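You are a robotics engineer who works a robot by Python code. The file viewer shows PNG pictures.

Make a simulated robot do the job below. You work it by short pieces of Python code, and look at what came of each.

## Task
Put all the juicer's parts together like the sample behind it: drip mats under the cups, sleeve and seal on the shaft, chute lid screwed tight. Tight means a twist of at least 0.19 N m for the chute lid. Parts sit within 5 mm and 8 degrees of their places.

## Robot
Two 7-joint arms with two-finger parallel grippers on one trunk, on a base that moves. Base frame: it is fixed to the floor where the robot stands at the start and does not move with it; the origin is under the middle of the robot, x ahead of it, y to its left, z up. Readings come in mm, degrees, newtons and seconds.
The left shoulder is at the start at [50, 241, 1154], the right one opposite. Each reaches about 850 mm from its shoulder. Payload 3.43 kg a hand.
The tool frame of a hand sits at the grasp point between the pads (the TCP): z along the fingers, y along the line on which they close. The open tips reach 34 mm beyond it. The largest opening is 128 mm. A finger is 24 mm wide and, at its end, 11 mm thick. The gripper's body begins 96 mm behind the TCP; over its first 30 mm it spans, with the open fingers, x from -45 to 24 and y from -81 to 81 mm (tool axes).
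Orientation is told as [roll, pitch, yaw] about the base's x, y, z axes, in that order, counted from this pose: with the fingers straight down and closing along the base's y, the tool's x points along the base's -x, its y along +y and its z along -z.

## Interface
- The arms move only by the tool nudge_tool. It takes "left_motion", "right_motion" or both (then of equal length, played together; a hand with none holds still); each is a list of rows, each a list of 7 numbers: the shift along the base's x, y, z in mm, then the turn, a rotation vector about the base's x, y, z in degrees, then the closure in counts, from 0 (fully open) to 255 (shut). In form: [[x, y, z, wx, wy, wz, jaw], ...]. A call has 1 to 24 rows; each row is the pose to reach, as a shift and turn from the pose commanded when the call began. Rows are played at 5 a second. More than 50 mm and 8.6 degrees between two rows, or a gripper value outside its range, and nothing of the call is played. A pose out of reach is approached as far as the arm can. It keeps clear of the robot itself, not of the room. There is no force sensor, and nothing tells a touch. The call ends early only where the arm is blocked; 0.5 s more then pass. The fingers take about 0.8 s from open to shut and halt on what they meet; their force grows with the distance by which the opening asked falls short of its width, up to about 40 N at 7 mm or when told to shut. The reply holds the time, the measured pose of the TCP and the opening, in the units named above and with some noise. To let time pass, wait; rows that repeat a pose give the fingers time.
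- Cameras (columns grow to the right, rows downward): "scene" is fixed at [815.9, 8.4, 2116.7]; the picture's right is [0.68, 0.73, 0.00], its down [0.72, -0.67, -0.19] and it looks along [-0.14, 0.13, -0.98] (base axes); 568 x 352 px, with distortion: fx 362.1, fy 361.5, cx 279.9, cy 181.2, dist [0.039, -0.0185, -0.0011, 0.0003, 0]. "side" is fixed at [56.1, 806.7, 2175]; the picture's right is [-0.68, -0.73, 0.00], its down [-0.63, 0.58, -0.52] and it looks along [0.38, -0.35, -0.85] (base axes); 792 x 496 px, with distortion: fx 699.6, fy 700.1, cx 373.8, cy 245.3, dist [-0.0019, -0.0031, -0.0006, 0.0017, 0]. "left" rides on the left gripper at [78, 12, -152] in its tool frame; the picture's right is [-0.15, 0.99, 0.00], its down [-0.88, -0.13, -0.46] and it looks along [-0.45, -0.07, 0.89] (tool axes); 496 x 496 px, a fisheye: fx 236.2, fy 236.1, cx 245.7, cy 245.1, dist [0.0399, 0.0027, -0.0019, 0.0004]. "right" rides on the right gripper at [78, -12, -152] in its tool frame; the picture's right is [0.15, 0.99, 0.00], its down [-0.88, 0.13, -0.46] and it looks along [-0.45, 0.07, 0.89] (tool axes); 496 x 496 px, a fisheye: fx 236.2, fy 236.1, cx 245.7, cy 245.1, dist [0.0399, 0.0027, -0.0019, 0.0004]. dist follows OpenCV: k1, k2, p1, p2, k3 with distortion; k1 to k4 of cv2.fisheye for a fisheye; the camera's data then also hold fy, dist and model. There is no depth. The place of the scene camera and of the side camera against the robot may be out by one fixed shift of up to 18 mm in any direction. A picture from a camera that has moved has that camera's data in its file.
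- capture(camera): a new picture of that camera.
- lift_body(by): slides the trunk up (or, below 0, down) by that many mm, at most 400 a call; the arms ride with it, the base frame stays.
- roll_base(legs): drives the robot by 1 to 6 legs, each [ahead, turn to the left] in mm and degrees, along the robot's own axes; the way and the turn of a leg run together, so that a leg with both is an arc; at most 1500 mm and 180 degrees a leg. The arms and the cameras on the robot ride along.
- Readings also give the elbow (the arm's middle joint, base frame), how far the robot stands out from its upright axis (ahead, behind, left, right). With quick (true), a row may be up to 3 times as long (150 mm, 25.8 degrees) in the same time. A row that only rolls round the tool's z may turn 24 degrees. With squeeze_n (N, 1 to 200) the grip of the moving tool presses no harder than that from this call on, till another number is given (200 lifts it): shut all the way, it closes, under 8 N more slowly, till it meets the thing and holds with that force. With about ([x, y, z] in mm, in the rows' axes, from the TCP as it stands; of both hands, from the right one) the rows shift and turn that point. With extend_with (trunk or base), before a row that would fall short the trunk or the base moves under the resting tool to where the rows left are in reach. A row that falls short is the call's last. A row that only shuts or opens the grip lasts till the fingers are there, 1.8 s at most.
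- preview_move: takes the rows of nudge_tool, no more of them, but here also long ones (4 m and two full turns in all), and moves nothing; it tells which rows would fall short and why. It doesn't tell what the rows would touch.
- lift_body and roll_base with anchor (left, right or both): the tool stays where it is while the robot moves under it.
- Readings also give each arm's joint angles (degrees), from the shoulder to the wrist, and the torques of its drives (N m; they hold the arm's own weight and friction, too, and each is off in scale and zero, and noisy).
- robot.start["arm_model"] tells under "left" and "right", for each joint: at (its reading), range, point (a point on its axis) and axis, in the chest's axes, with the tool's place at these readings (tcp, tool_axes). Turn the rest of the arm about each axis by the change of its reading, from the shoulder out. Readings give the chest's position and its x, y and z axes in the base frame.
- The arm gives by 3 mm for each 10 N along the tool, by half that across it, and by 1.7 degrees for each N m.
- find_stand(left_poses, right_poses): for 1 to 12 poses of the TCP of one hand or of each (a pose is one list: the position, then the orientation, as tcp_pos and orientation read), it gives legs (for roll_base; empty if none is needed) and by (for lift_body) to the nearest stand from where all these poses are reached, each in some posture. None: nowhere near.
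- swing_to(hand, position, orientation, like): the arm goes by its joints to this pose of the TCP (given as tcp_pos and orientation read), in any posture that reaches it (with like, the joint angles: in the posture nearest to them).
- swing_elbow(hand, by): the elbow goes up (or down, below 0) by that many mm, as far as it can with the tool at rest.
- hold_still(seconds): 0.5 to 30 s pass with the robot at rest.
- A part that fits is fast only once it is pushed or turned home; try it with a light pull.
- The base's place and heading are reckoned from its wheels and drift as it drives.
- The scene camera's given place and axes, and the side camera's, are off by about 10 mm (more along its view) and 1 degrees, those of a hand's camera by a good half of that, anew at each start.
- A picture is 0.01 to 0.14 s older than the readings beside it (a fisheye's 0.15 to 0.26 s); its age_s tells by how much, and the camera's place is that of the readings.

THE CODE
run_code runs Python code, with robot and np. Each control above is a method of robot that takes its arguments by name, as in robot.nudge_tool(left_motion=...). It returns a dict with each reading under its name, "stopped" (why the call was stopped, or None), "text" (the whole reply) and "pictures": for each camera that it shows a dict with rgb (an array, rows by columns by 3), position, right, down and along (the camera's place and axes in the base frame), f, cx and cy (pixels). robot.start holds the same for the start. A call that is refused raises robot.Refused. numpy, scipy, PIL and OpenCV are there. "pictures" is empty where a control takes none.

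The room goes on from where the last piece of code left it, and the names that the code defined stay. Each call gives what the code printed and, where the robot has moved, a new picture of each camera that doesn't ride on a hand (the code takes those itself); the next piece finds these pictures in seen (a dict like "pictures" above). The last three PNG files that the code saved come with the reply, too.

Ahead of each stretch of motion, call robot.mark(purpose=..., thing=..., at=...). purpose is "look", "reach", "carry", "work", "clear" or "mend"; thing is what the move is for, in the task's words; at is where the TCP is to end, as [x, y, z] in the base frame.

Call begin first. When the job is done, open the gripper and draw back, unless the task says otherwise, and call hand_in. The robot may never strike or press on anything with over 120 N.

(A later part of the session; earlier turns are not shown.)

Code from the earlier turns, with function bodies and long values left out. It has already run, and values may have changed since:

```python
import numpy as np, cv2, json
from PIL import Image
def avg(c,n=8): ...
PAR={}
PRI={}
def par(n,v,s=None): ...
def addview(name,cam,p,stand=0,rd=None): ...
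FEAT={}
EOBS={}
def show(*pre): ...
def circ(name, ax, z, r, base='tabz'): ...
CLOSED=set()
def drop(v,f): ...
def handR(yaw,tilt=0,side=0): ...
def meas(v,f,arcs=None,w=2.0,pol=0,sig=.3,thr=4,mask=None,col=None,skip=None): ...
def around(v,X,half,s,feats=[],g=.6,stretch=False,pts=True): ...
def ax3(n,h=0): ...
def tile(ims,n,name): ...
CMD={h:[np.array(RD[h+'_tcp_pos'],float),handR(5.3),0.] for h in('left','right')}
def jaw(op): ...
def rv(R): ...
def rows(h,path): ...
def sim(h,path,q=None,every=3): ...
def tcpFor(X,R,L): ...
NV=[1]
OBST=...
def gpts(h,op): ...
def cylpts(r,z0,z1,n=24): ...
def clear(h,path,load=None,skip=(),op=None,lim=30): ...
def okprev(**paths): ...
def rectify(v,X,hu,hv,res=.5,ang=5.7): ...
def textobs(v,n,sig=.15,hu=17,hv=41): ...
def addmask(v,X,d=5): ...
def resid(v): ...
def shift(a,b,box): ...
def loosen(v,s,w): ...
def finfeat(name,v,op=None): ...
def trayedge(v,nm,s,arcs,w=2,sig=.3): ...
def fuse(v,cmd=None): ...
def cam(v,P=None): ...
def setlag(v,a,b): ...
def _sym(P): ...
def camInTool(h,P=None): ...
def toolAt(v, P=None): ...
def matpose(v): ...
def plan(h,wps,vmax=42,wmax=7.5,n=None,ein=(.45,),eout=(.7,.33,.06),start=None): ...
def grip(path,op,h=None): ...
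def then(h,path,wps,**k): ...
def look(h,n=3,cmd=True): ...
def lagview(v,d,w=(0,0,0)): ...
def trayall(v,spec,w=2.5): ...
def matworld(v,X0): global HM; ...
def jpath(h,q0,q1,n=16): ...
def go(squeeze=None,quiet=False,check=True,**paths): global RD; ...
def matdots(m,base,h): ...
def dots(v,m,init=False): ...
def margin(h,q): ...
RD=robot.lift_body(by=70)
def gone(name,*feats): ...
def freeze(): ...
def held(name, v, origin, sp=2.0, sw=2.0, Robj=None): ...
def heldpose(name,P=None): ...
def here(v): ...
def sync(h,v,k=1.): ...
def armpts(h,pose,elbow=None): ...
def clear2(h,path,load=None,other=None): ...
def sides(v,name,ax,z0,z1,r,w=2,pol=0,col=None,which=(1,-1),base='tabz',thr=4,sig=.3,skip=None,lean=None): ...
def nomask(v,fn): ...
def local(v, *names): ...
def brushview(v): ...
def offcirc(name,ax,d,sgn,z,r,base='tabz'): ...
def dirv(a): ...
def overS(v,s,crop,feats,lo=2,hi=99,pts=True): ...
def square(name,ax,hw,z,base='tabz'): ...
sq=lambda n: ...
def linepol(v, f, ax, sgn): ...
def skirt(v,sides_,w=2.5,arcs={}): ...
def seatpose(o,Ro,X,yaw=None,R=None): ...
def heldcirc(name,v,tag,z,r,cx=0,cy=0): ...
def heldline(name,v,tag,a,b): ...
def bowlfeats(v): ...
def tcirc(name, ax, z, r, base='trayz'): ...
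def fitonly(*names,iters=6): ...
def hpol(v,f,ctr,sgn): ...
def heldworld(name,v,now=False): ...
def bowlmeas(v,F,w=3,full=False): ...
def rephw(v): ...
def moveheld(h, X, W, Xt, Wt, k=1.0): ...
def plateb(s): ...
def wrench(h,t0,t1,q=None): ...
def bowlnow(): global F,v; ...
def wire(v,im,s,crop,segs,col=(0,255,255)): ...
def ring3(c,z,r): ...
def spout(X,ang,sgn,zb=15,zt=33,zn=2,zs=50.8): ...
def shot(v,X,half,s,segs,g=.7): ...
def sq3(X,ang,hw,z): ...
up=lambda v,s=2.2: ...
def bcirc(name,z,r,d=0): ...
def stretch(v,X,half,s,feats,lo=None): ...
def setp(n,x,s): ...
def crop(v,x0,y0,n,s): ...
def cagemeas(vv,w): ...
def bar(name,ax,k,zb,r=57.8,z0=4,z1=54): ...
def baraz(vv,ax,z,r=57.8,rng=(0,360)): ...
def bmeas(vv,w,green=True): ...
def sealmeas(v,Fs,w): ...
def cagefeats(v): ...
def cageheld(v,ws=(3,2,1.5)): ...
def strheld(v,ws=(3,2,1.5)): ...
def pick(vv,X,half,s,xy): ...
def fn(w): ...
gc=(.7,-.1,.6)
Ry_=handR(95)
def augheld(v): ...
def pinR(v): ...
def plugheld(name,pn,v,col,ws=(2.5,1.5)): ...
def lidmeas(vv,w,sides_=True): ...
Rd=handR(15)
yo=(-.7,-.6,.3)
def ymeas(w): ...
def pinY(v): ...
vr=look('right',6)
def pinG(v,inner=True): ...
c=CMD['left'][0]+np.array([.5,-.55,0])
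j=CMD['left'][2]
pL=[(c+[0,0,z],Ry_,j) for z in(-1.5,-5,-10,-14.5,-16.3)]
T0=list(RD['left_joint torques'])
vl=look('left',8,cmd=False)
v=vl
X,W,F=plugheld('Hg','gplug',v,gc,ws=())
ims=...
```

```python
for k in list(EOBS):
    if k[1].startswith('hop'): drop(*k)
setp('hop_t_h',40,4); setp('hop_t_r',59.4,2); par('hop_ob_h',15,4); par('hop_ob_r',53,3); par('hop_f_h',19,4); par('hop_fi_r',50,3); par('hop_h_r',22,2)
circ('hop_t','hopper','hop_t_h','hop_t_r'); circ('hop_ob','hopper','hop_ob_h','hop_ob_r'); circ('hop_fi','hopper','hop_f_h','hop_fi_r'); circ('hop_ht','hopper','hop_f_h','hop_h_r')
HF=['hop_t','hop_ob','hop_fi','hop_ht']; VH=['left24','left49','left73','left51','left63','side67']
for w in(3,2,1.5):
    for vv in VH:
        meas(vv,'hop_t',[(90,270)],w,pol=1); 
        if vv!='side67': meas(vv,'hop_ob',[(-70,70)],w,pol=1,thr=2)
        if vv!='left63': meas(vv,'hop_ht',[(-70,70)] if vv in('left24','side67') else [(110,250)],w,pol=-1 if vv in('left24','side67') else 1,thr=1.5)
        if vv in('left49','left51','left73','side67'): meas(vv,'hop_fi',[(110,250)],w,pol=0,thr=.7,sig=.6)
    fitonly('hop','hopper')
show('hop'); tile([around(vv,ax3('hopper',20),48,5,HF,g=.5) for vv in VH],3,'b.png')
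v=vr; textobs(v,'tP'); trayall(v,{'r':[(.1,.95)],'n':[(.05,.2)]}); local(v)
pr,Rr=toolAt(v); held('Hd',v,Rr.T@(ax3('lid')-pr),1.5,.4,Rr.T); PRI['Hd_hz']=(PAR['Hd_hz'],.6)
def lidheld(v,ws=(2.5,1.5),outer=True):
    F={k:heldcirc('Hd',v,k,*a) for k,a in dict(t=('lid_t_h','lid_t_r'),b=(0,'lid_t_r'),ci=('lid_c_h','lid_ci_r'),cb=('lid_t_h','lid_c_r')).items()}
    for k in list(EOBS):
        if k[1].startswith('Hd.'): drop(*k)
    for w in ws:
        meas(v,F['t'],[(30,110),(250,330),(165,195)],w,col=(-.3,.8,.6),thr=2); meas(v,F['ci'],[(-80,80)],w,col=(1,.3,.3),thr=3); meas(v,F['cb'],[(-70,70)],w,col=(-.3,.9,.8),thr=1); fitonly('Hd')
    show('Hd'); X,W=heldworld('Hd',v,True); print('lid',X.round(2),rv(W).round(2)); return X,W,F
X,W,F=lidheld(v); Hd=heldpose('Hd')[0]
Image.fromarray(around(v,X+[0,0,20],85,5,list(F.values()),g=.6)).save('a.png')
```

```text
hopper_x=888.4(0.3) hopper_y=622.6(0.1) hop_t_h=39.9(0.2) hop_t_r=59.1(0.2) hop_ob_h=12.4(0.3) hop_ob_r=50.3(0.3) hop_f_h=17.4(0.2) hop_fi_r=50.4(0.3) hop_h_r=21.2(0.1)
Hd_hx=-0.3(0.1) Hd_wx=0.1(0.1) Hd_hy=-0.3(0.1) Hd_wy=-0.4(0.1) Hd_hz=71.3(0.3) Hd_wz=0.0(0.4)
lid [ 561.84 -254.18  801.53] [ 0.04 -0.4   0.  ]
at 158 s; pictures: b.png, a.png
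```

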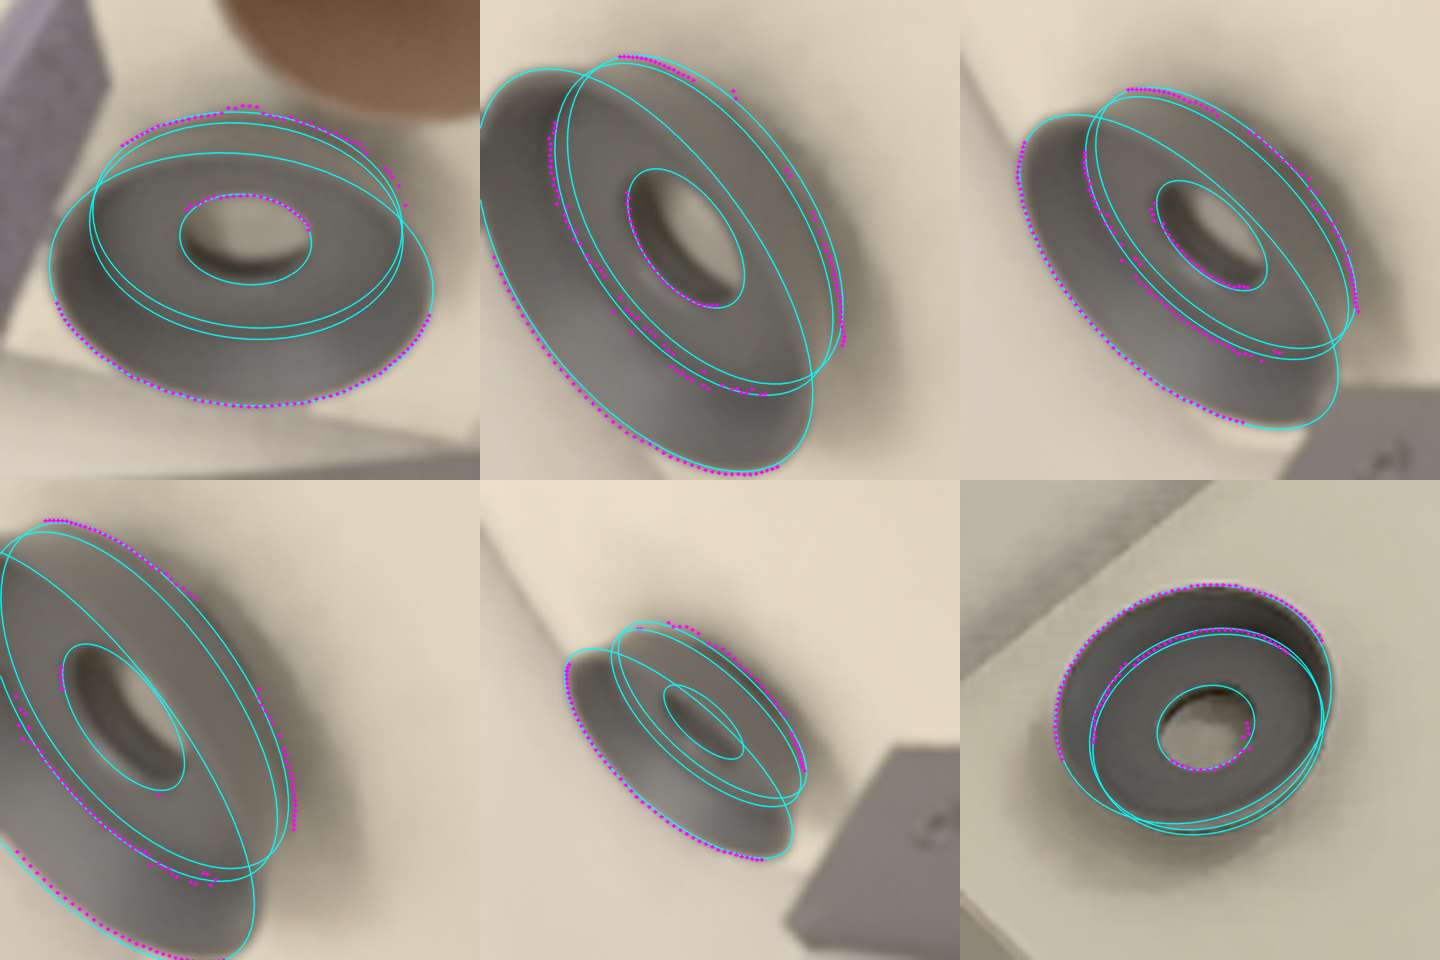

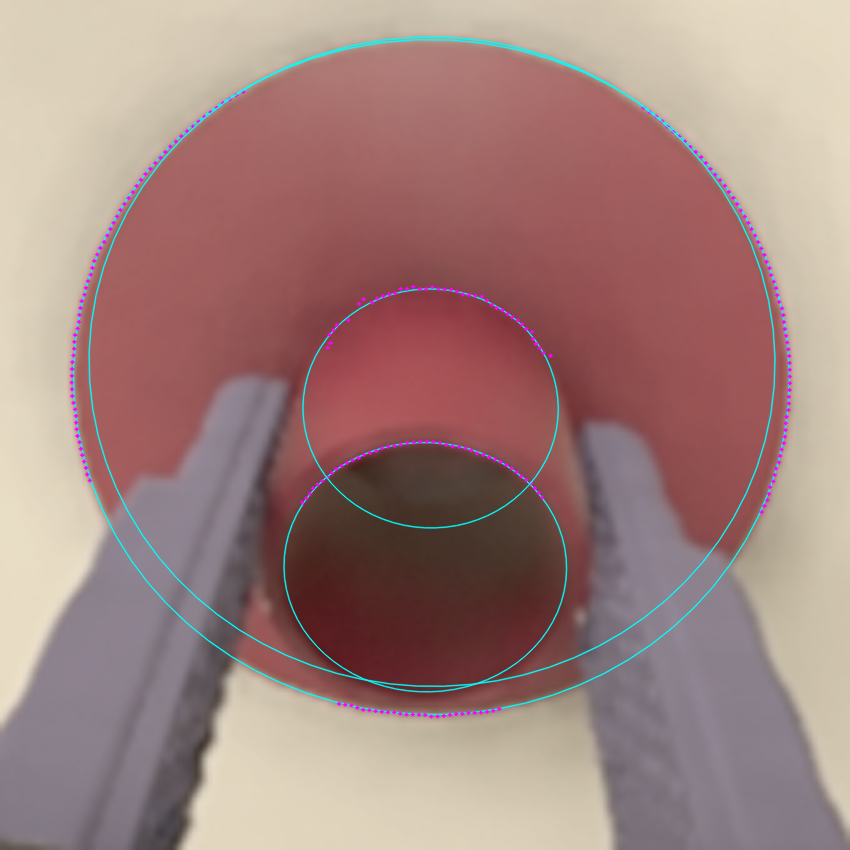

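```python
c=CMD['left'][0].copy()
pA=[(c+[.8,0,1.8],Ry_,jaw(38))]; pA=then('left',pA,[(c+[1,4,32],Ry_,jaw(40))],eout=(.8,))
save=list(CMD['left']); CMD['left']=list(pA[-1])
for tilt in(30,35,40):
    Rh=handR(209.5,-tilt); Pgh=tcpFor(ax3('hopper',40),Rh,[0,0,15]); Ph=Pgh+[0,0,36]
    pL=plan('left',[((560,270,1085),handR(105,-3),jaw(50)),((740,500,1010),handR(170,-tilt*.65),jaw(110)),(Ph+[-6,-4,22],handR(206,-tilt+1),0),(Ph,Rh,0)],ein=(.7,))
    full=pL+[(Pgh,Rh,0)]
    print(tilt,len(pL),Pgh); sim('left',full,every=len(full)-1)
    CMD['left']=save
    t=robot.preview_move(left_motion=rows('left',([pA[-1]]+full)[-24:]))['text']; print(t[:400]); CMD['left']=list(pA[-1])
CMD['left']=save
```

```text
30 19 [881.83749635 618.86929209 854.67942542]
0 [ 548.  239. 1078.] [ 120   52 -106  124  -70   85  -18] 0.0 elbow [ 395.  504. 1324.]
15 [867. 609. 927.] [ 80  29 -87   7 -87  52  -5] 7.7 elbow [ 502.  411. 1180.]
16 [878. 617. 906.] [ 77  25 -87   3 -86  47  -2] 28.2 elbow [ 509.  392. 1165.]
17 [881. 619. 893.] [ 76  25 -90   3 -85  45   2] 26.2 elbow [ 507.  393. 1157.]
18 [882. 619. 891.] [ 76  25 -92   3 -83  44   2] 27.0 elbow [ 506.  393. 1155.]
19 [882. 619. 855.] [ 72  25 -94   3 -79  40   2] 36.9 elbow [ 501.  391. 1136.]
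left hand would fall short: row 17, 18, 19, 20, 21 (row 17: the arm is stretched; short by 12.0 mm and 2.0 degrees; no clear posture reaches the last pose from here; it does with the base 100.0 mm ahead and 0.0 to the left; with extend_with the robot looks for a place from which the rows are in reach)
35 19 [880.87693129 618.32583053 853.97632502]
0 [ 548.  239. 1078.] [ 120   53 -106  124  -70   86  -18] 0.0 elbow [ 395.  504. 1324.]
16 [877. 616. 905.] [ 76  28 -86   7 -90  43   2] 3.9 elbow [ 501.  406. 1162.]
17 [880. 618. 892.] [ 75  27 -86   7 -92  40   5] 9.2 elbow [ 500.  404. 1155.]
18 [881. 618. 890.] [ 75  27 -85   7 -93  40   6] 10.1 elbow [ 500.  403. 1153.]
19 [881. 618. 854.] [ 71  24 -86   3 -88  36   2] 24.0 elbow [ 502.  388. 1132.]
left hand would fall short: row 18, 19, 20, 21 (row 18: the arm is stretched; short by 7.0 mm and 1.0 degrees; the last pose is in reach with the trunk moved by -100.0 mm; with extend_with the robot looks for a place from which the rows are in reach)
40 19 [879.97335621 617.81461235 853.17971101]
0 [ 548.  240. 1078.] [ 120   53 -106  124  -70   86  -18] 0.0 elbow [ 395.  504. 1324.]
19 [880. 618. 853.] [ 69  27 -84   8 -94  31   7] 6.8 elbow [ 494.  400. 1129.]
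left hand would fall short: row 21 (row 21: the arm is stretched; short by 15.0 mm and 0.0 degrees; the last pose is in reach with the trunk moved by -50.0 mm; with extend_with the robot looks for a place from which the rows are in reach)
at 158 s; pictures: scene, side
```

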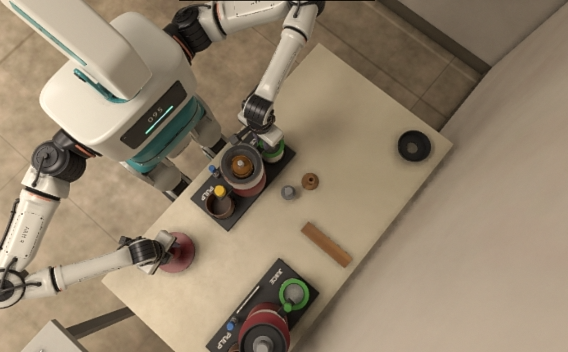

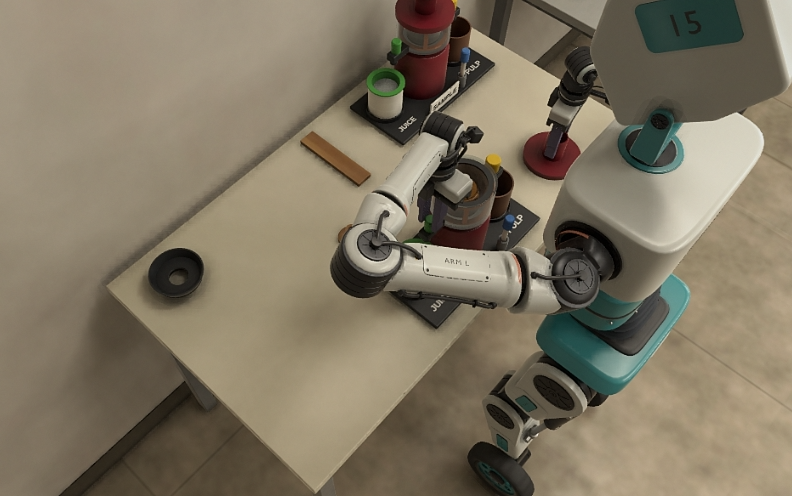

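```python
save=list(CMD['left'])
for tilt in(48,53):
    CMD['left']=list(pA[-1])
    Rh=handR(209.5,-tilt); Pgh=tcpFor(ax3('hopper',40),Rh,[0,0,17]); Ph=Pgh+[0,0,36]
    pL=plan('left',[((560,270,1085),handR(105,-3),jaw(50)),((740,500,1010),handR(170,-tilt*.65),jaw(110)),(Ph+[-6,-4,22],handR(206,-tilt+1),0),(Ph,Rh,0)],ein=(.7,))
    full=pL+[(Pgh,Rh,0)]
    print(tilt,len(pL),Pgh); q=sim('left',full,every=len(full)-1)
    CMD['left']=save
    t=robot.preview_move(left_motion=rows('left',([pA[-1]]+full)[-24:]))['text']; print(t[:300])
    CMD['left']=[Pgh,Rh,0]; RhJ=handR(100,-tilt); PhJ=tcpFor([548.6,109.3,1150],RhJ,[0,0,17])
    p2=plan('left',[(Pgh+[-8,-5,50],Rh),((700,400,1120),handR(165,-tilt)),(PhJ+[8,30,35],handR(108,-tilt)),(PhJ,RhJ)]); sim('left',p2,q=q,every=4)
    CMD['left']=save
```

```text
48 19 [877.36955843 616.34145444 853.06426467]
0 [ 548.  240. 1078.] [ 120   53 -106  124  -70   86  -18] 0.0 elbow [ 395.  505. 1324.]
19 [877. 616. 853.] [  69   37  -95   30 -115   22   42] 0.0 elbow [ 462.  447. 1130.]
every row is in reach
0 [875. 615. 871.] [  71   41  -98   37 -119   25   48] 0.0 elbow [ 453.  463. 1145.]
4 [ 818.  557. 1004.] [  88   65  -98   82 -125   42   51] 0.0 elbow [ 360.  540. 1218.]
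8 [ 736.  450. 1091.] [  93   81  -89  109 -107   49   26] 0.0 elbow [ 278.  562. 1231.]
12 [ 651.  329. 1152.] [ 97  86 -79 124 -83  56   5] 0.0 elbow [ 249.  565. 1235.]
16 [ 577.  206. 1191.] [ 99  78 -72 130 -63  61 -10] 0.0 elbow [ 291.  560. 1246.]
20 [ 547.  123. 1163.] [ 94  65 -73 130 -60  59 -21] 0.0 elbow [ 359.  540. 1242.]
21 [ 546.  122. 1161.] [ 93  65 -73 130 -60  59 -21] 0.0 elbow [ 360.  539. 1241.]
53 20 [876.54851566 615.8769308  851.91989975]
0 [ 548.  239. 1078.] [ 120   52 -106  124  -70   86  -18] 0.0 elbow [ 396.  504. 1324.]
20 [877. 616. 852.] [  69   39 -104   35 -134   18   68] 0.0 elbow [ 455.  456. 1133.]
every row is in reach
0 [874. 615. 870.] [  72   42 -105   42 -136   21   71] 0.0 elbow [ 448.  470. 1148.]
4 [ 818.  556. 1003.] [  87   67 -101   86 -136   38   61] 0.0 elbow [ 352.  543. 1217.]
8 [ 736.  451. 1091.] [  92   83  -91  112 -113   42   30] 0.0 elbow [ 265.  564. 1229.]
12 [ 651.  329. 1152.] [ 96  90 -82 127 -84  48   3] 0.0 elbow [ 230.  565. 1232.]
16 [ 577.  207. 1190.] [ 98  82 -74 132 -61  55 -14] 0.0 elbow [ 270.  563. 1241.]
20 [ 547.  124. 1162.] [ 92  69 -75 131 -57  53 -27] 0.0 elbow [ 341.  547. 1236.]
21 [ 546.  123. 1160.] [ 91  68 -75 131 -57  53 -27] 0.0 elbow [ 343.  547. 1235.]
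at 158 s; pictures: scene, side
```

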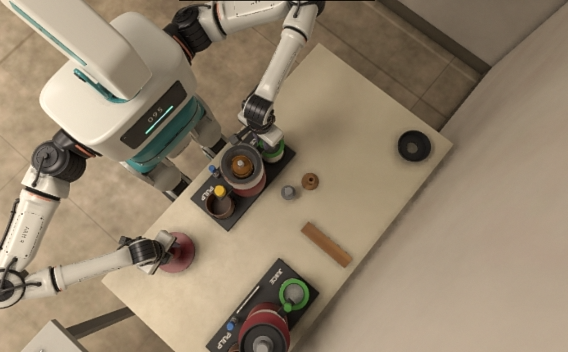

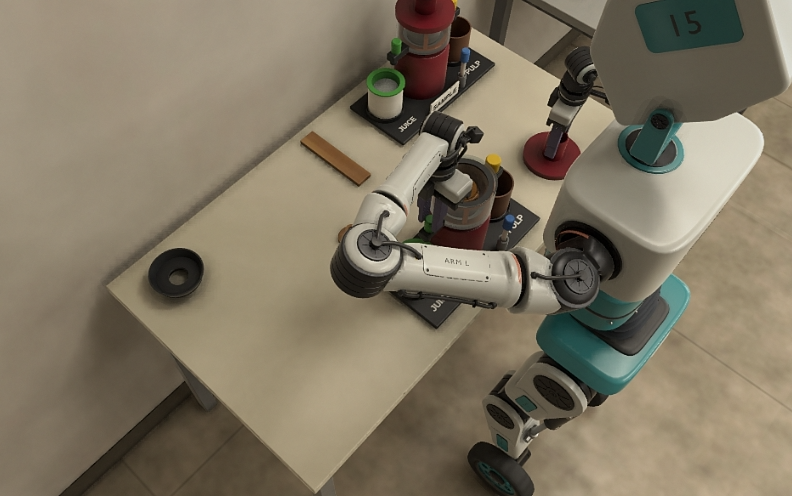

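```python
print([l for l in RD['text'].split('\n') if 'allow' in l]); am=robot.start['arm_model']['right']; print(type(am), (am.get('joints') or am)[6] if isinstance(am,dict) and 'joints' in am else am.keys() if isinstance(am,dict) else am[6])
gone('lid'); gone('chute'); OBST['gsock']=('G',165,215,14)
save=list(CMD['left']); CMD['left']=list(pA[-1])
Rh=handR(209.5,-48); Pgh=tcpFor(ax3('hopper',40),Rh,[0,0,17]); Ph=Pgh+[0,0,40]
pL=plan('left',[((560,270,1085),handR(105,-3),jaw(50)),((740,500,1010),handR(170,-31),jaw(110)),(Ph+[-6,-4,22],handR(206,-47),0),(Ph,Rh,0)],ein=(.7,))
Rdj=handR(75); Pdj=tcpFor([548.6,109.4,1056],Rdj,Hd); c=CMD['right'][0]
pR=plan('right',[(c+[0,0,55],Rd),((558,-190,1075),handR(25)),((551,-10,1160),handR(57)),(Pdj+[0,-5,20],handR(74)),(Pdj,Rdj)],eout=(.7,.4,.15,.03),n=len(pL))
ldd=cylpts(71,60,72)
print(len(pL),len(pR)); clear('left',pL); clear('right',pR,ldd,op=49); clear2('right',pR,ldd,other=pL); sim('right',pR,every=4)
CMD['left']=save
```

```text
["left joints allow a turn about the tool's z of: [160.0, -200.0]"]
<class 'dict'> dict_keys(['at', 'range', 'point', 'axis', 'slides', 'tcp', 'tool_axes'])
19 19
clear 19 rows {'finger/hopper': (20.0, 18.7), 'finger/gsock': (20.7, 0.0)}
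clear 19 rows {'load/table': (3.3, 0.0), 'load/bowl': (9.4, 18.7)}
hands apart (315, 17)
0 [ 562. -254.  888.] [  90   72 -113  129 -105   72 -130] 0.0 elbow [ 422. -503. 1219.]
4 [ 560. -225. 1025.] [ 106   69 -100  133  -82   90 -131] 0.0 elbow [ 431. -496. 1259.]
8 [ 555. -126. 1124.] [ 122   47  -98  124  -63   91 -135] 0.0 elbow [ 494. -420. 1346.]
12 [ 550.   10. 1160.] [ 118   20  -87  107  -61   94 -146] 0.0 elbow [ 552. -290. 1366.]
16 [ 548.  108. 1134.] [ 108    2  -82   93  -71   97 -156] 0.0 elbow [ 574. -188. 1327.]
18 [ 548.  109. 1127.] [ 108    2  -83   93  -72   96 -156] 0.0 elbow [ 575. -188. 1323.]
at 158 s; pictures: none, as the robot has not moved
```

```python
print(am['range'])
robot.mark(purpose='clear',thing='green plug',at=[float(x) for x in pA[-1][0]])
go(left=pA)
robot.mark(purpose='carry',thing='chute lid',at=[float(x) for x in Pdj])
go(left=pL,right=pR)
print([l for l in RD['text'].split('\n') if 'allow' in l])
vl=look('left',4); vr=look('right',6)
Image.fromarray(up(vl)).save('l.png'); Image.fromarray(up(vr)).save('r.png')
```

```text
[[-66.0, 170.0], [-23.0, 147.0], [-147.0, 147.0], [2.0, 144.0], [-164.0, 164.0], [-115.0, 115.0], [-172.0, 172.0]]
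left t 159.1 pos [ 540.1  214.9 1069.3] err [0.3 0.7 1.3] [-0.   0.1  0. ] open 40.2 q [119.2, 47.5, -106.6, 125.7, -70.9, 83.4, -16.0] elbow [416.9, 487.4, 1331.2] tq [10.19, -2.16, 5.49, -2.86, 0.09, 0.09, -0.03] chest [208.8, 8.2, 1229.4]
left t 163.1 pos [878.4 614.3 890.5] err [ 1.  -2.  -2.6] [ 0.1  0.  -0.1] open 125.7 q [81.5, 40.2, -121.0, 39.7, -106.7, 21.2, 53.3] elbow [459.9, 461.7, 1182.4] tq [15.14, 0.94, 2.92, -3.62, -0.26, -0.4, 0.01] chest [209.0, 9.5, 1227.0]
right t 163.1 pos [ 550.5  110.3 1126.3] err [ 2.3  1.2 -1. ] [-0.1 -0.3  0.2] open 49.0 q [113.9, 1.8, -89.5, 92.7, -66.4, 90.2, -159.0] elbow [563.0, -191.0, 1351.2] tq [12.94, 3.58, 6.29, -2.01, -0.03, 0.08, 0.04] chest [209.0, 9.5, 1227.0]
["left joints allow a turn about the tool's z of: [230.0, -130.0]", "right joints allow a turn about the tool's z of: [300.0, -10.0]"]
left89 tool-cmd [ 1.34 -2.31 -2.59] [ 0.01  0.03 -0.08]
right90 tool-cmd [ 2.49  1.07 -0.9 ] [-0.06 -0.16  0.12]
at 163 s; pictures: scene, side, l.png, r.png
```

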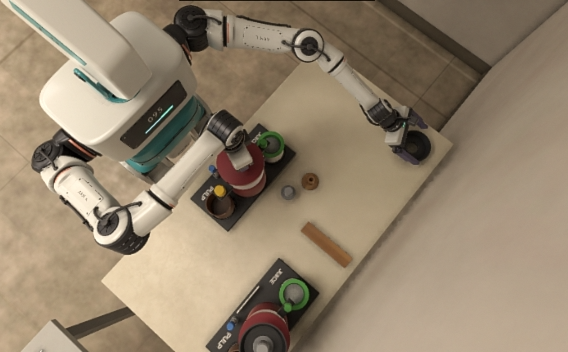

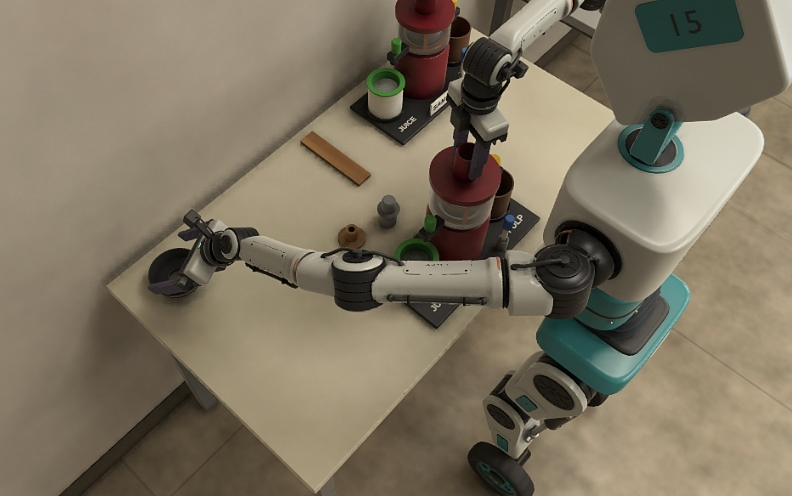

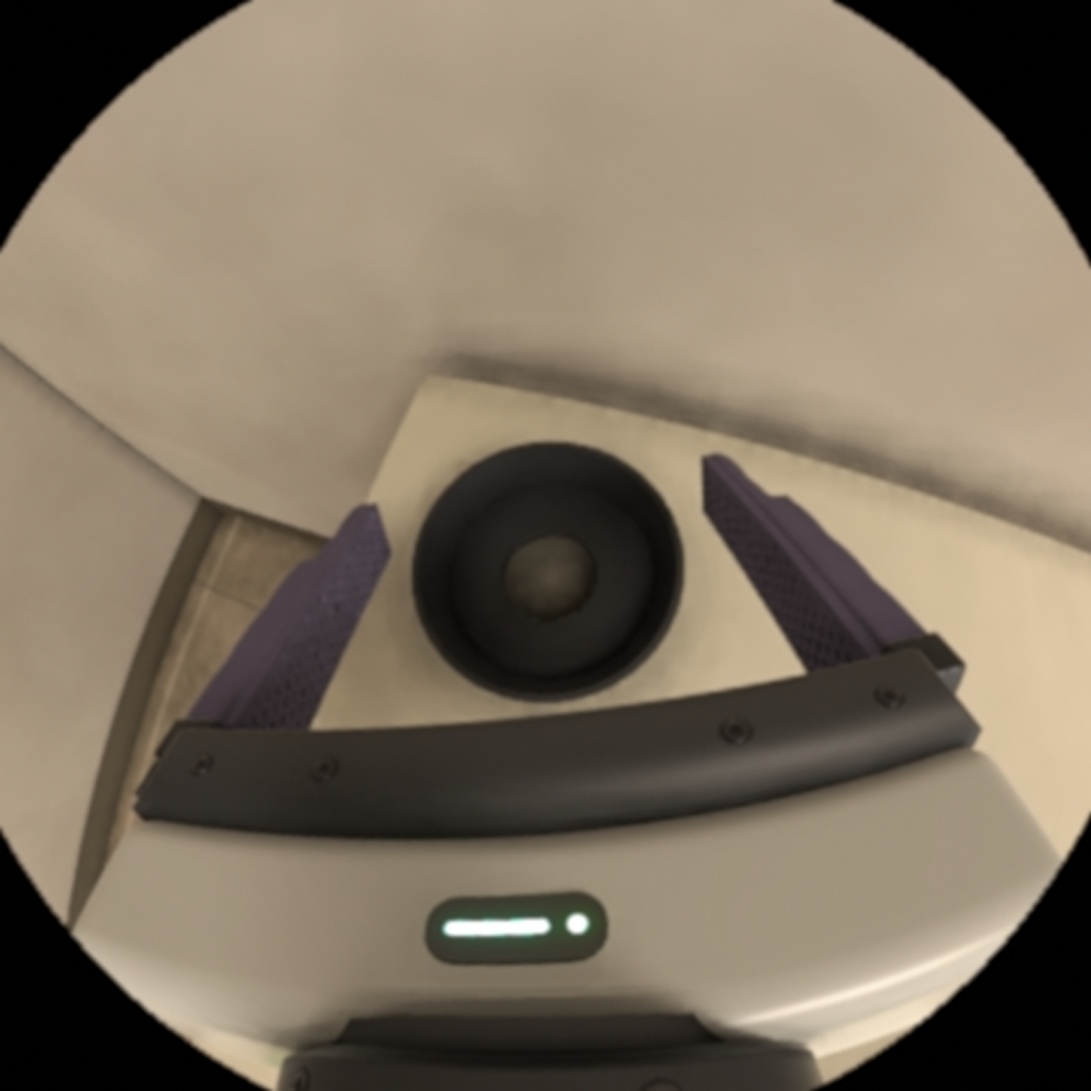

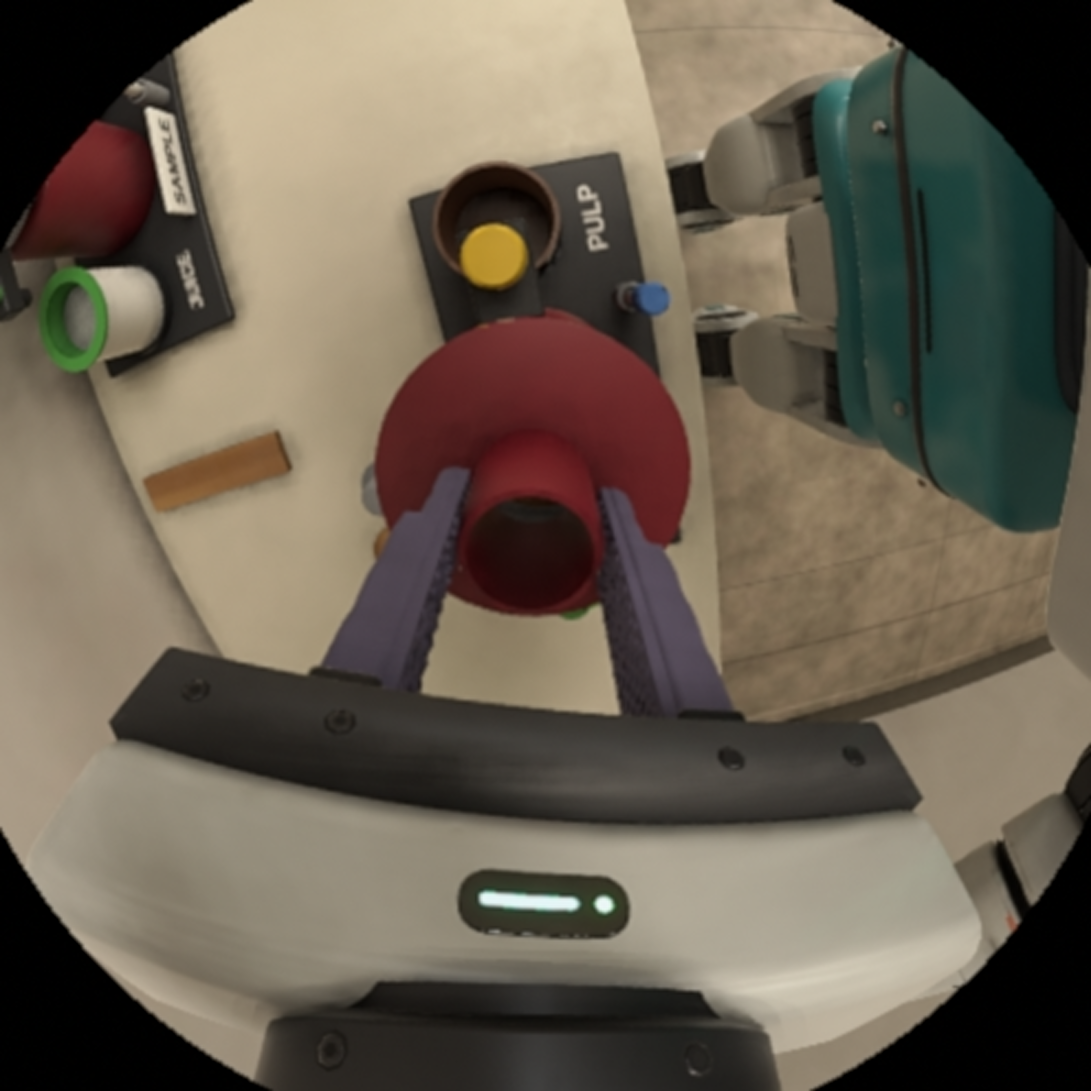

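```python
for w in(2.5,1.5):
    for vv in('left86','left88'): meas(vv,'RM_o',None,w,pol=0,thr=1.2,sig=.5)
    fitonly('RM')
show('RM')
v=vr; textobs(v,'tP'); textobs(v,'tS'); trayall(v,{'r':[(.7,.95),(.03,.1)],'n':[(.05,.25)],'f':[(.78,.95)]}); lagview(v,[0,0,.6]); local(v); resid(v); show(v)
X,W,F=lidheld(v)
par('YP_x',558.9,2); par('YP_y',8.8,2); par('YP_t_h',213,2); circ('YP_t','YP','YP_t_h','yplug_t_r')
for w in(2.5,1.5): meas(v,'YP_t',None,w,col=yo); fitonly('YP')
show('YP')
Image.fromarray(around(v,X+[0,-30,0],105,4.5,list(F.values())+['RM_o','YP_t'],g=.6)).save('a.png')
Image.fromarray(around('left88',ax3('RM',240),116,4.5,['RM_o'],g=.9)).save('b.png')
```

```text
RM_x=548.5(0.2) RM_y=108.8(0.2) RM_t_h=241.8(1.5) RM_o_r=66.5(0.7) RM_i_r=63.6
tP [0.18 0.32]; tS [-0.46 -0.94]; tray.r@right90 24 -0.1 0.17; tray.n@right90 31 0.02 0.1; tray.f@right90 26 0.08 0.09; 
right90_dx=-0.4(0.3) right90_wx=-0.1(0.0) right90_dy=-0.4(0.3) right90_wy=0.1(0.0) right90_dz=0.2(0.3) right90_wz=-0.1(0.1) right90_lag=0.3(0.3)
Hd_hx=-0.3(0.1) Hd_wx=0.0(0.1) Hd_hy=-0.3(0.1) Hd_wy=-0.3(0.1) Hd_hz=71.1(0.3) Hd_wz=0.0(0.4)
lid [ 550.78  109.38 1055.22] [ 0.08 -0.21 60.24]
YP_x=558.8(0.2) YP_y=7.5(0.2) YP_t_h=212.5(1.4)
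at 163 s; pictures: a.png, b.png
```

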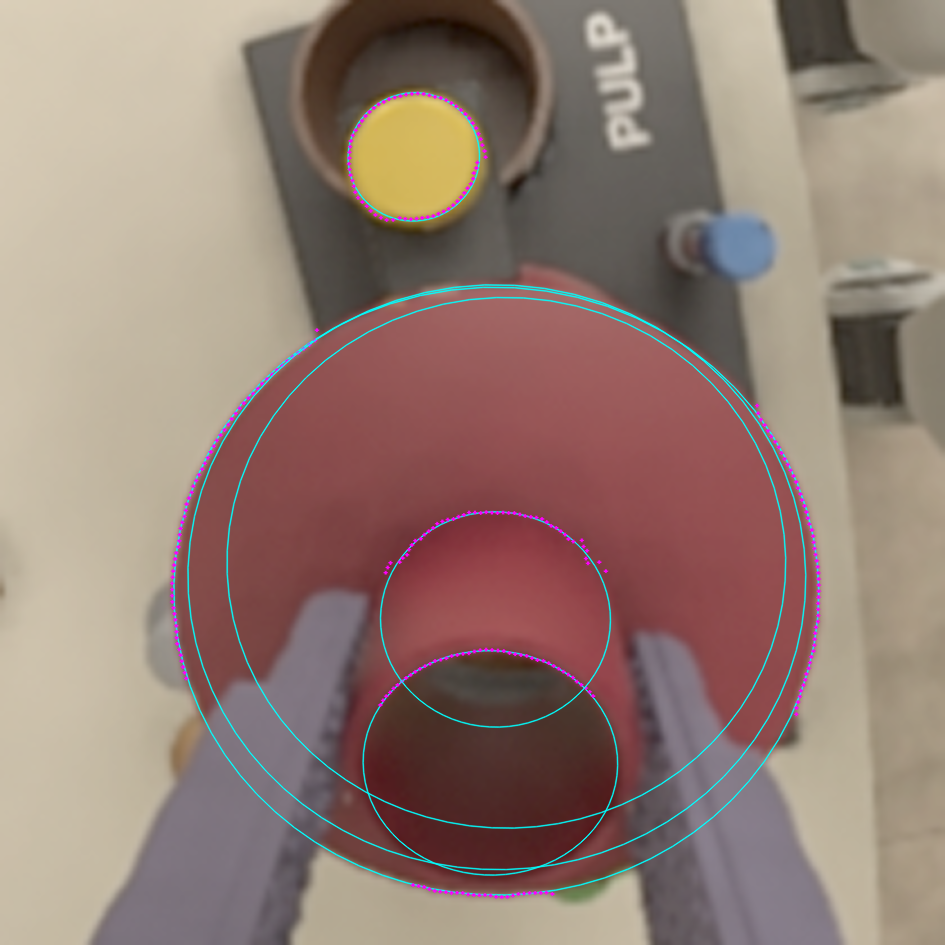

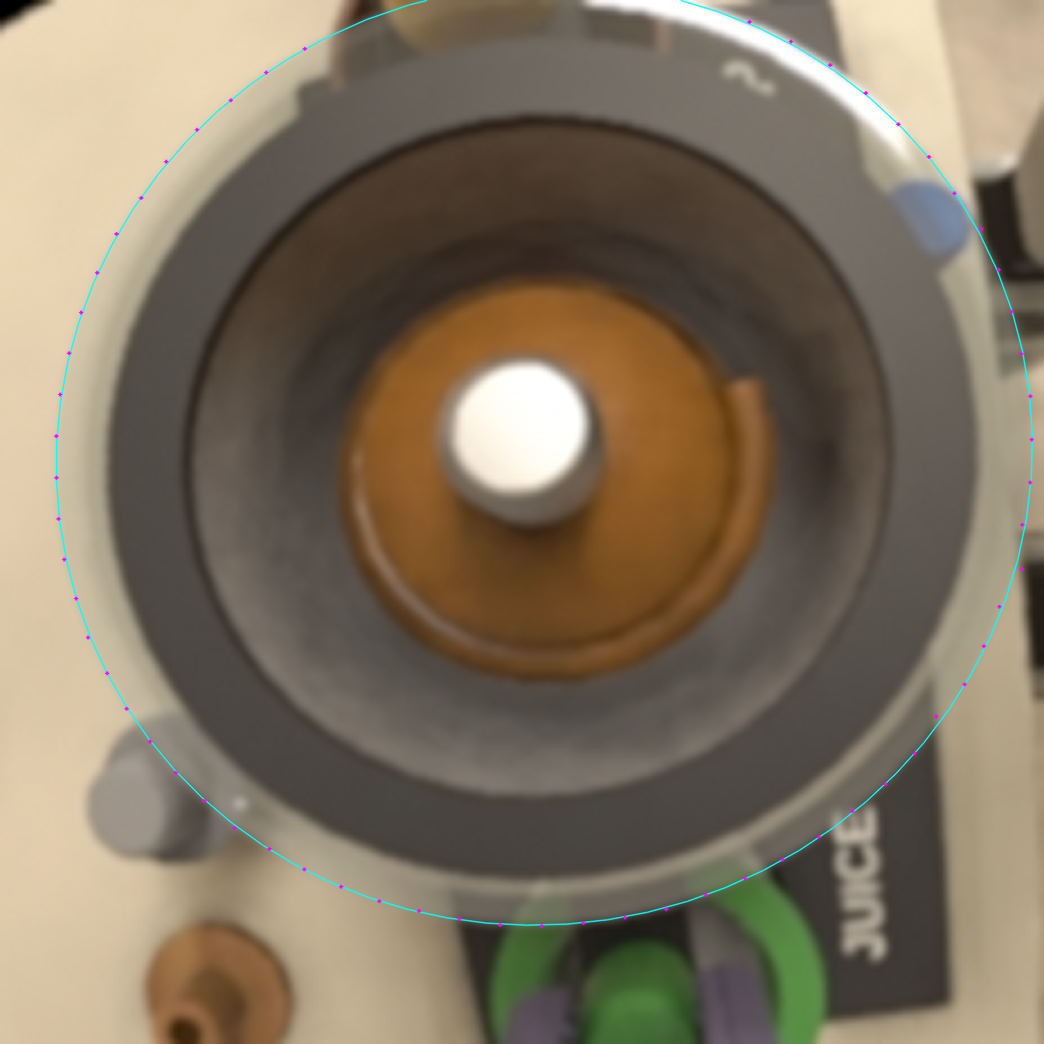

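```python
c=CMD['right'][0]+np.array([-1.6,-.5,0]); j=CMD['right'][2]
pR=[(c+[0,0,z],Rdj,j) for z in(-3,-5.5,-6.8,-7)]
robot.mark(purpose='carry',thing='chute lid',at=[float(x) for x in pR[-1][0]])
go(right=pR)
vr=look('right',6); v=vr
def pinD(v):
    textobs(v,'tP'); trayall(v,{'r':[(.7,.95),(.03,.1)],'n':[(.05,.25)],'f':[(.78,.95)]}); local(v); resid(v)
pinD(v); X,W,F=lidheld(v)
```

```text
right t 164.0 pos [ 548.   109.8 1119.7] err [ 1.4  1.2 -0.6] [-0.1 -0.3  0.1] open 49.0 q [113.5, 1.8, -89.9, 93.7, -66.8, 89.5, -158.1] elbow [564.6, -192.0, 1351.0] tq [12.73, 2.81, 6.39, -2.16, -0.03, 0.08, -0.01] chest [208.9, 9.5, 1227.0]
right91 tool-cmd [ 1.49  0.55 -0.43] [-0.03 -0.18  0.09]
tP [0.28 0.36]; tray.r@right91 24 -0.1 0.11; tray.n@right91 32 -0.12 0.1; tray.f@right91 26 -0.13 0.07; 
Hd_hx=-0.3(0.1) Hd_wx=0.0(0.1) Hd_hy=-0.3(0.1) Hd_wy=-0.3(0.1) Hd_hz=71.1(0.3) Hd_wz=0.0(0.4)
lid [ 548.43  108.9  1048.98] [ 0.15 -0.3  60.27]
at 164 s; pictures: scene, side
```

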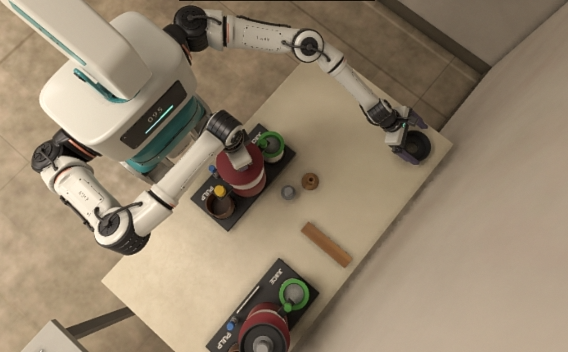

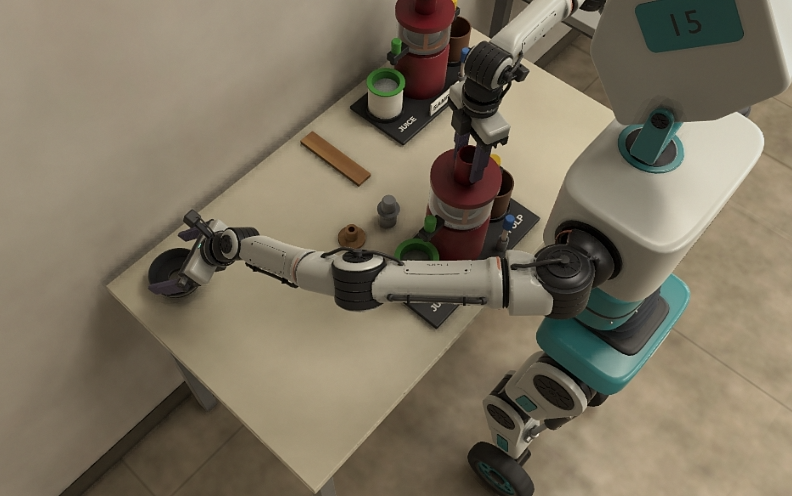

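```python
NV[0]+=1; vs=f'side{NV[0]}'; addview(vs,'side',avg('side',8),1,RD)
par('SD_x',957.3,1); par('SD_y',-184,1); par('SD_b_h',236,6)
FEAT['SD_b']=lambda P,t:np.c_[P['SD_x']+P['lid_t_r']*np.cos(np.atleast_1d(t)),P['SD_y']+P['lid_t_r']*np.sin(np.atleast_1d(t)),np.full(len(np.atleast_1d(t)),P['tabz']+P['SD_b_h'])]; CLOSED.add('SD_b')
FEAT['SD_t']=lambda P,t:FEAT['SD_b'](P,t)+[0,0,P['lid_t_h']]; CLOSED.add('SD_t')
par('MD_x',548.4,.7); par('MD_y',108.9,.7); par('MD_b_h',247,6)
FEAT['MD_b']=lambda P,t:np.c_[P['MD_x']+P['lid_t_r']*np.cos(np.atleast_1d(t)),P['MD_y']+P['lid_t_r']*np.sin(np.atleast_1d(t)),np.full(len(np.atleast_1d(t)),P['tabz']+P['MD_b_h'])]; CLOSED.add('MD_b')
FEAT['MD_t']=lambda P,t:FEAT['MD_b'](P,t)+[0,0,P['lid_t_h']]; CLOSED.add('MD_t')
lc=(-.3,.8,.6)
def mylid(vs):
    for k in list(EOBS):
        if k[1].startswith('MD_'): drop(*k)
    for w in(3,2,1.5): meas(vs,'MD_b',[(-80,80)],w,col=lc); meas(vs,'MD_t',[(95,125),(235,265)],w,col=lc); fitonly('MD')
    show('MD'); print('my lid bottom z',round(PAR['tabz']+PAR['MD_b_h'],1))
mylid(vs)
for w in(3,2,1.5):
    meas(vs,'SD_b',[(-80,80)],w,col=lc); meas(vs,'SD_t',[(235,265)],w,col=lc)
    meas('right50','SD_b',[(-60,60)],w,col=lc); meas('right50','SD_t',[(120,200)],w,col=lc); meas('left10','SD_b',[(-10,50)],w,col=lc); meas('left9','SD_b',[(-60,30)],w,col=lc); meas('scene68','SD_t',[(-90,90)],w,col=lc)
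    fitonly('SD')
show('SD'); print('sample lid bottom z',PAR['tabz']+PAR['SD_b_h'])
tile([around(vs,[548,109,1040],55,4.3,['MD_b','MD_t'])]+[around(vv,[957,-184,1040],55,4.3,['SD_b','SD_t']) for vv in(vs,'right50','left10','left9','scene68')],3,'b.png')
```

```text
MD_x=548.6(0.4) MD_y=108.5(0.5) MD_b_h=243.3(1.0)
my lid bottom z 1045.0
SD_x=958.1(0.3) SD_y=-183.2(0.3) SD_b_h=233.9(0.2)
sample lid bottom z 1035.6090799204944
at 164 s; pictures: b.png
```

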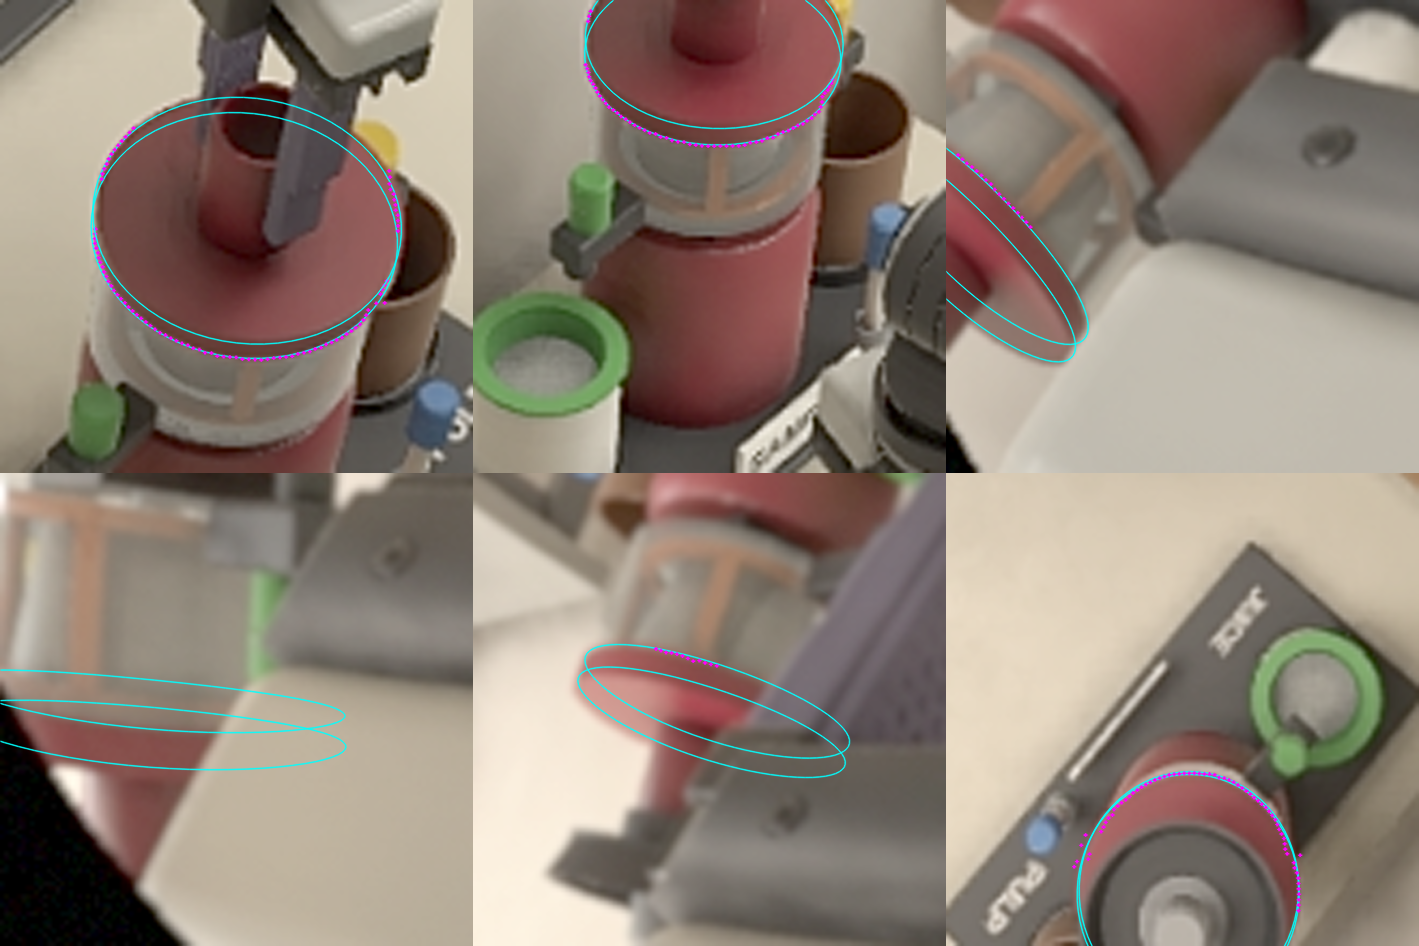

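```python
c=CMD['right'][0]+np.array([.2,-.1,0]); j=CMD['right'][2]
pR=[(c+[0,0,z],Rdj,j) for z in(-2.5,-5.5,-8,-9)]
T0=list(RD['right_joint torques'])
robot.mark(purpose='carry',thing='chute lid',at=[float(x) for x in pR[-1][0]])
go(right=pR,squeeze=26)
print(wrench('right',T0,RD['right_joint torques']))
vr=look('right',6,cmd=False); v=vr; pinD(v); X,W,F=lidheld(v)
def sidenow():
    NV[0]+=1; vs=f'side{NV[0]}'; addview(vs,'side',avg('side',8),1,RD); return vs
vs=sidenow(); PAR['MD_b_h']-=7; mylid(vs)
tile([around(vs,[548,109,1020],60,6,['MD_b','MD_t'])],1,'b.png')
```

```text
right t 165.0 pos [ 547.4  108.2 1111.5] err [ 0.6 -0.3  0.2] [-0.1 -0.3  0.2] open 49.1 q [112.7, 1.9, -90.4, 94.4, -67.6, 88.7, -157.7] elbow [565.5, -189.9, 1344.9] tq [11.27, 1.95, 5.74, -1.21, 0.64, 0.08, -0.01] chest [209.2, 9.4, 1227.0]
[ 2.12  0.47  3.19 -0.03 -0.16  0.  ]
right93 tool-cmd [ 0.34 -0.07  0.4 ] [-0.05 -0.31  0.2 ]
tP [0.24 0.31]; tray.r@right93 25 -0.09 0.1; tray.n@right93 32 -0.13 0.11; tray.f@right93 27 -0.23 0.08; 
Hd_hx=-0.3(0.1) Hd_wx=-0.0(0.1) Hd_hy=-0.3(0.1) Hd_wy=-0.4(0.1) Hd_hz=71.1(0.3) Hd_wz=0.0(0.4)
lid [ 548.56  108.39 1041.03] [ 0.07 -0.49 60.39]
MD_x=548.2(0.4) MD_y=108.4(0.5) MD_b_h=236.3(1.0)
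my lid bottom z 1038.0
at 165 s; pictures: scene, side, b.png
```

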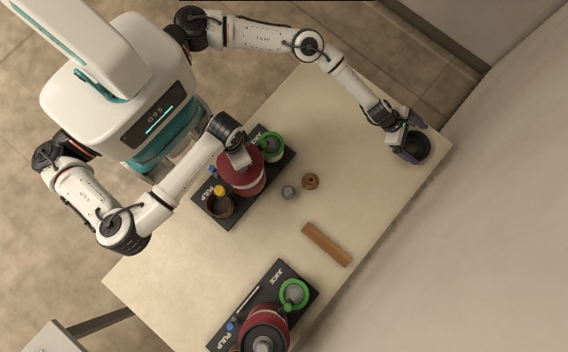

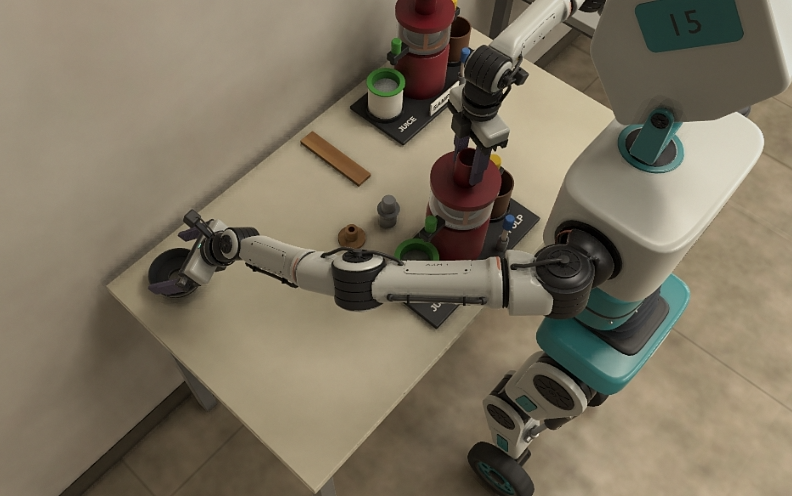

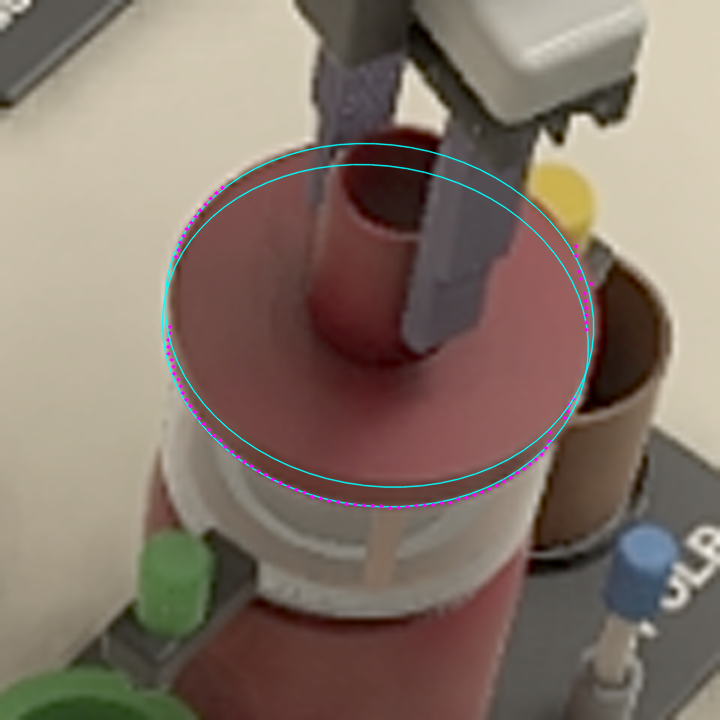

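```python
c=CMD['right'][0].copy(); j=CMD['right'][2]; c2=c+[0,0,-2.0]
yaws=[75-a for a in(6,20,41,63,85,107,129,151,173,194,212,224,230)]
pR=[(c2,handR(y),j) for y in yaws]
robot.mark(purpose='work',thing='chute lid',at=[float(x) for x in c2])
go(right=pR)
print(wrench('right',T0,RD['right_joint torques'])); print([l for l in RD['text'].split('\n') if 'allow' in l])
vr=look('right',6,cmd=False); Image.fromarray(up(vr)).save('r.png')
vs=sidenow(); mylid(vs); tile([around(vs,[548,109,1000],70,5,['MD_b','G_o','YP_t'])],1,'b.png')
```

```text
Traceback (most recent call last):
  File "code148", line 5, in <module>
    go(right=pR)
    ~~^^^^^^^^^^
  File "code35", line 6, in go
    if check: okprev(**{h:(p if N<=24 else [p[int(round(i))] for i in np.linspace(0,N-1,24)]) for h,p in paths.items()})
              ~~~~~~^^^^^^^^^^^^^^^^^^^^^^^^^^^^^^^^^^^^^^^^^^^^^^^^^^^^^^^^^^^^^^^^^^^^^^^^^^^^^^^^^^^^^^^^^^^^^^^^^^^^
  File "code21", line 4, in okprev
    if 'every row is in reach' not in t: raise RuntimeError(t)
                                         ^^^^^^^^^^^^^^^^^^^^^
RuntimeError: right hand would fall short: row 10, 11, 12, 13 (row 10: joint 6, 7 at its end (1 is at the shoulder); short by 1.0 mm and 146.0 degrees; another posture of the arm reaches the last pose; with extend_with the robot looks for a place from which the rows are in reach)
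at 165 s; pictures: scene, side
```

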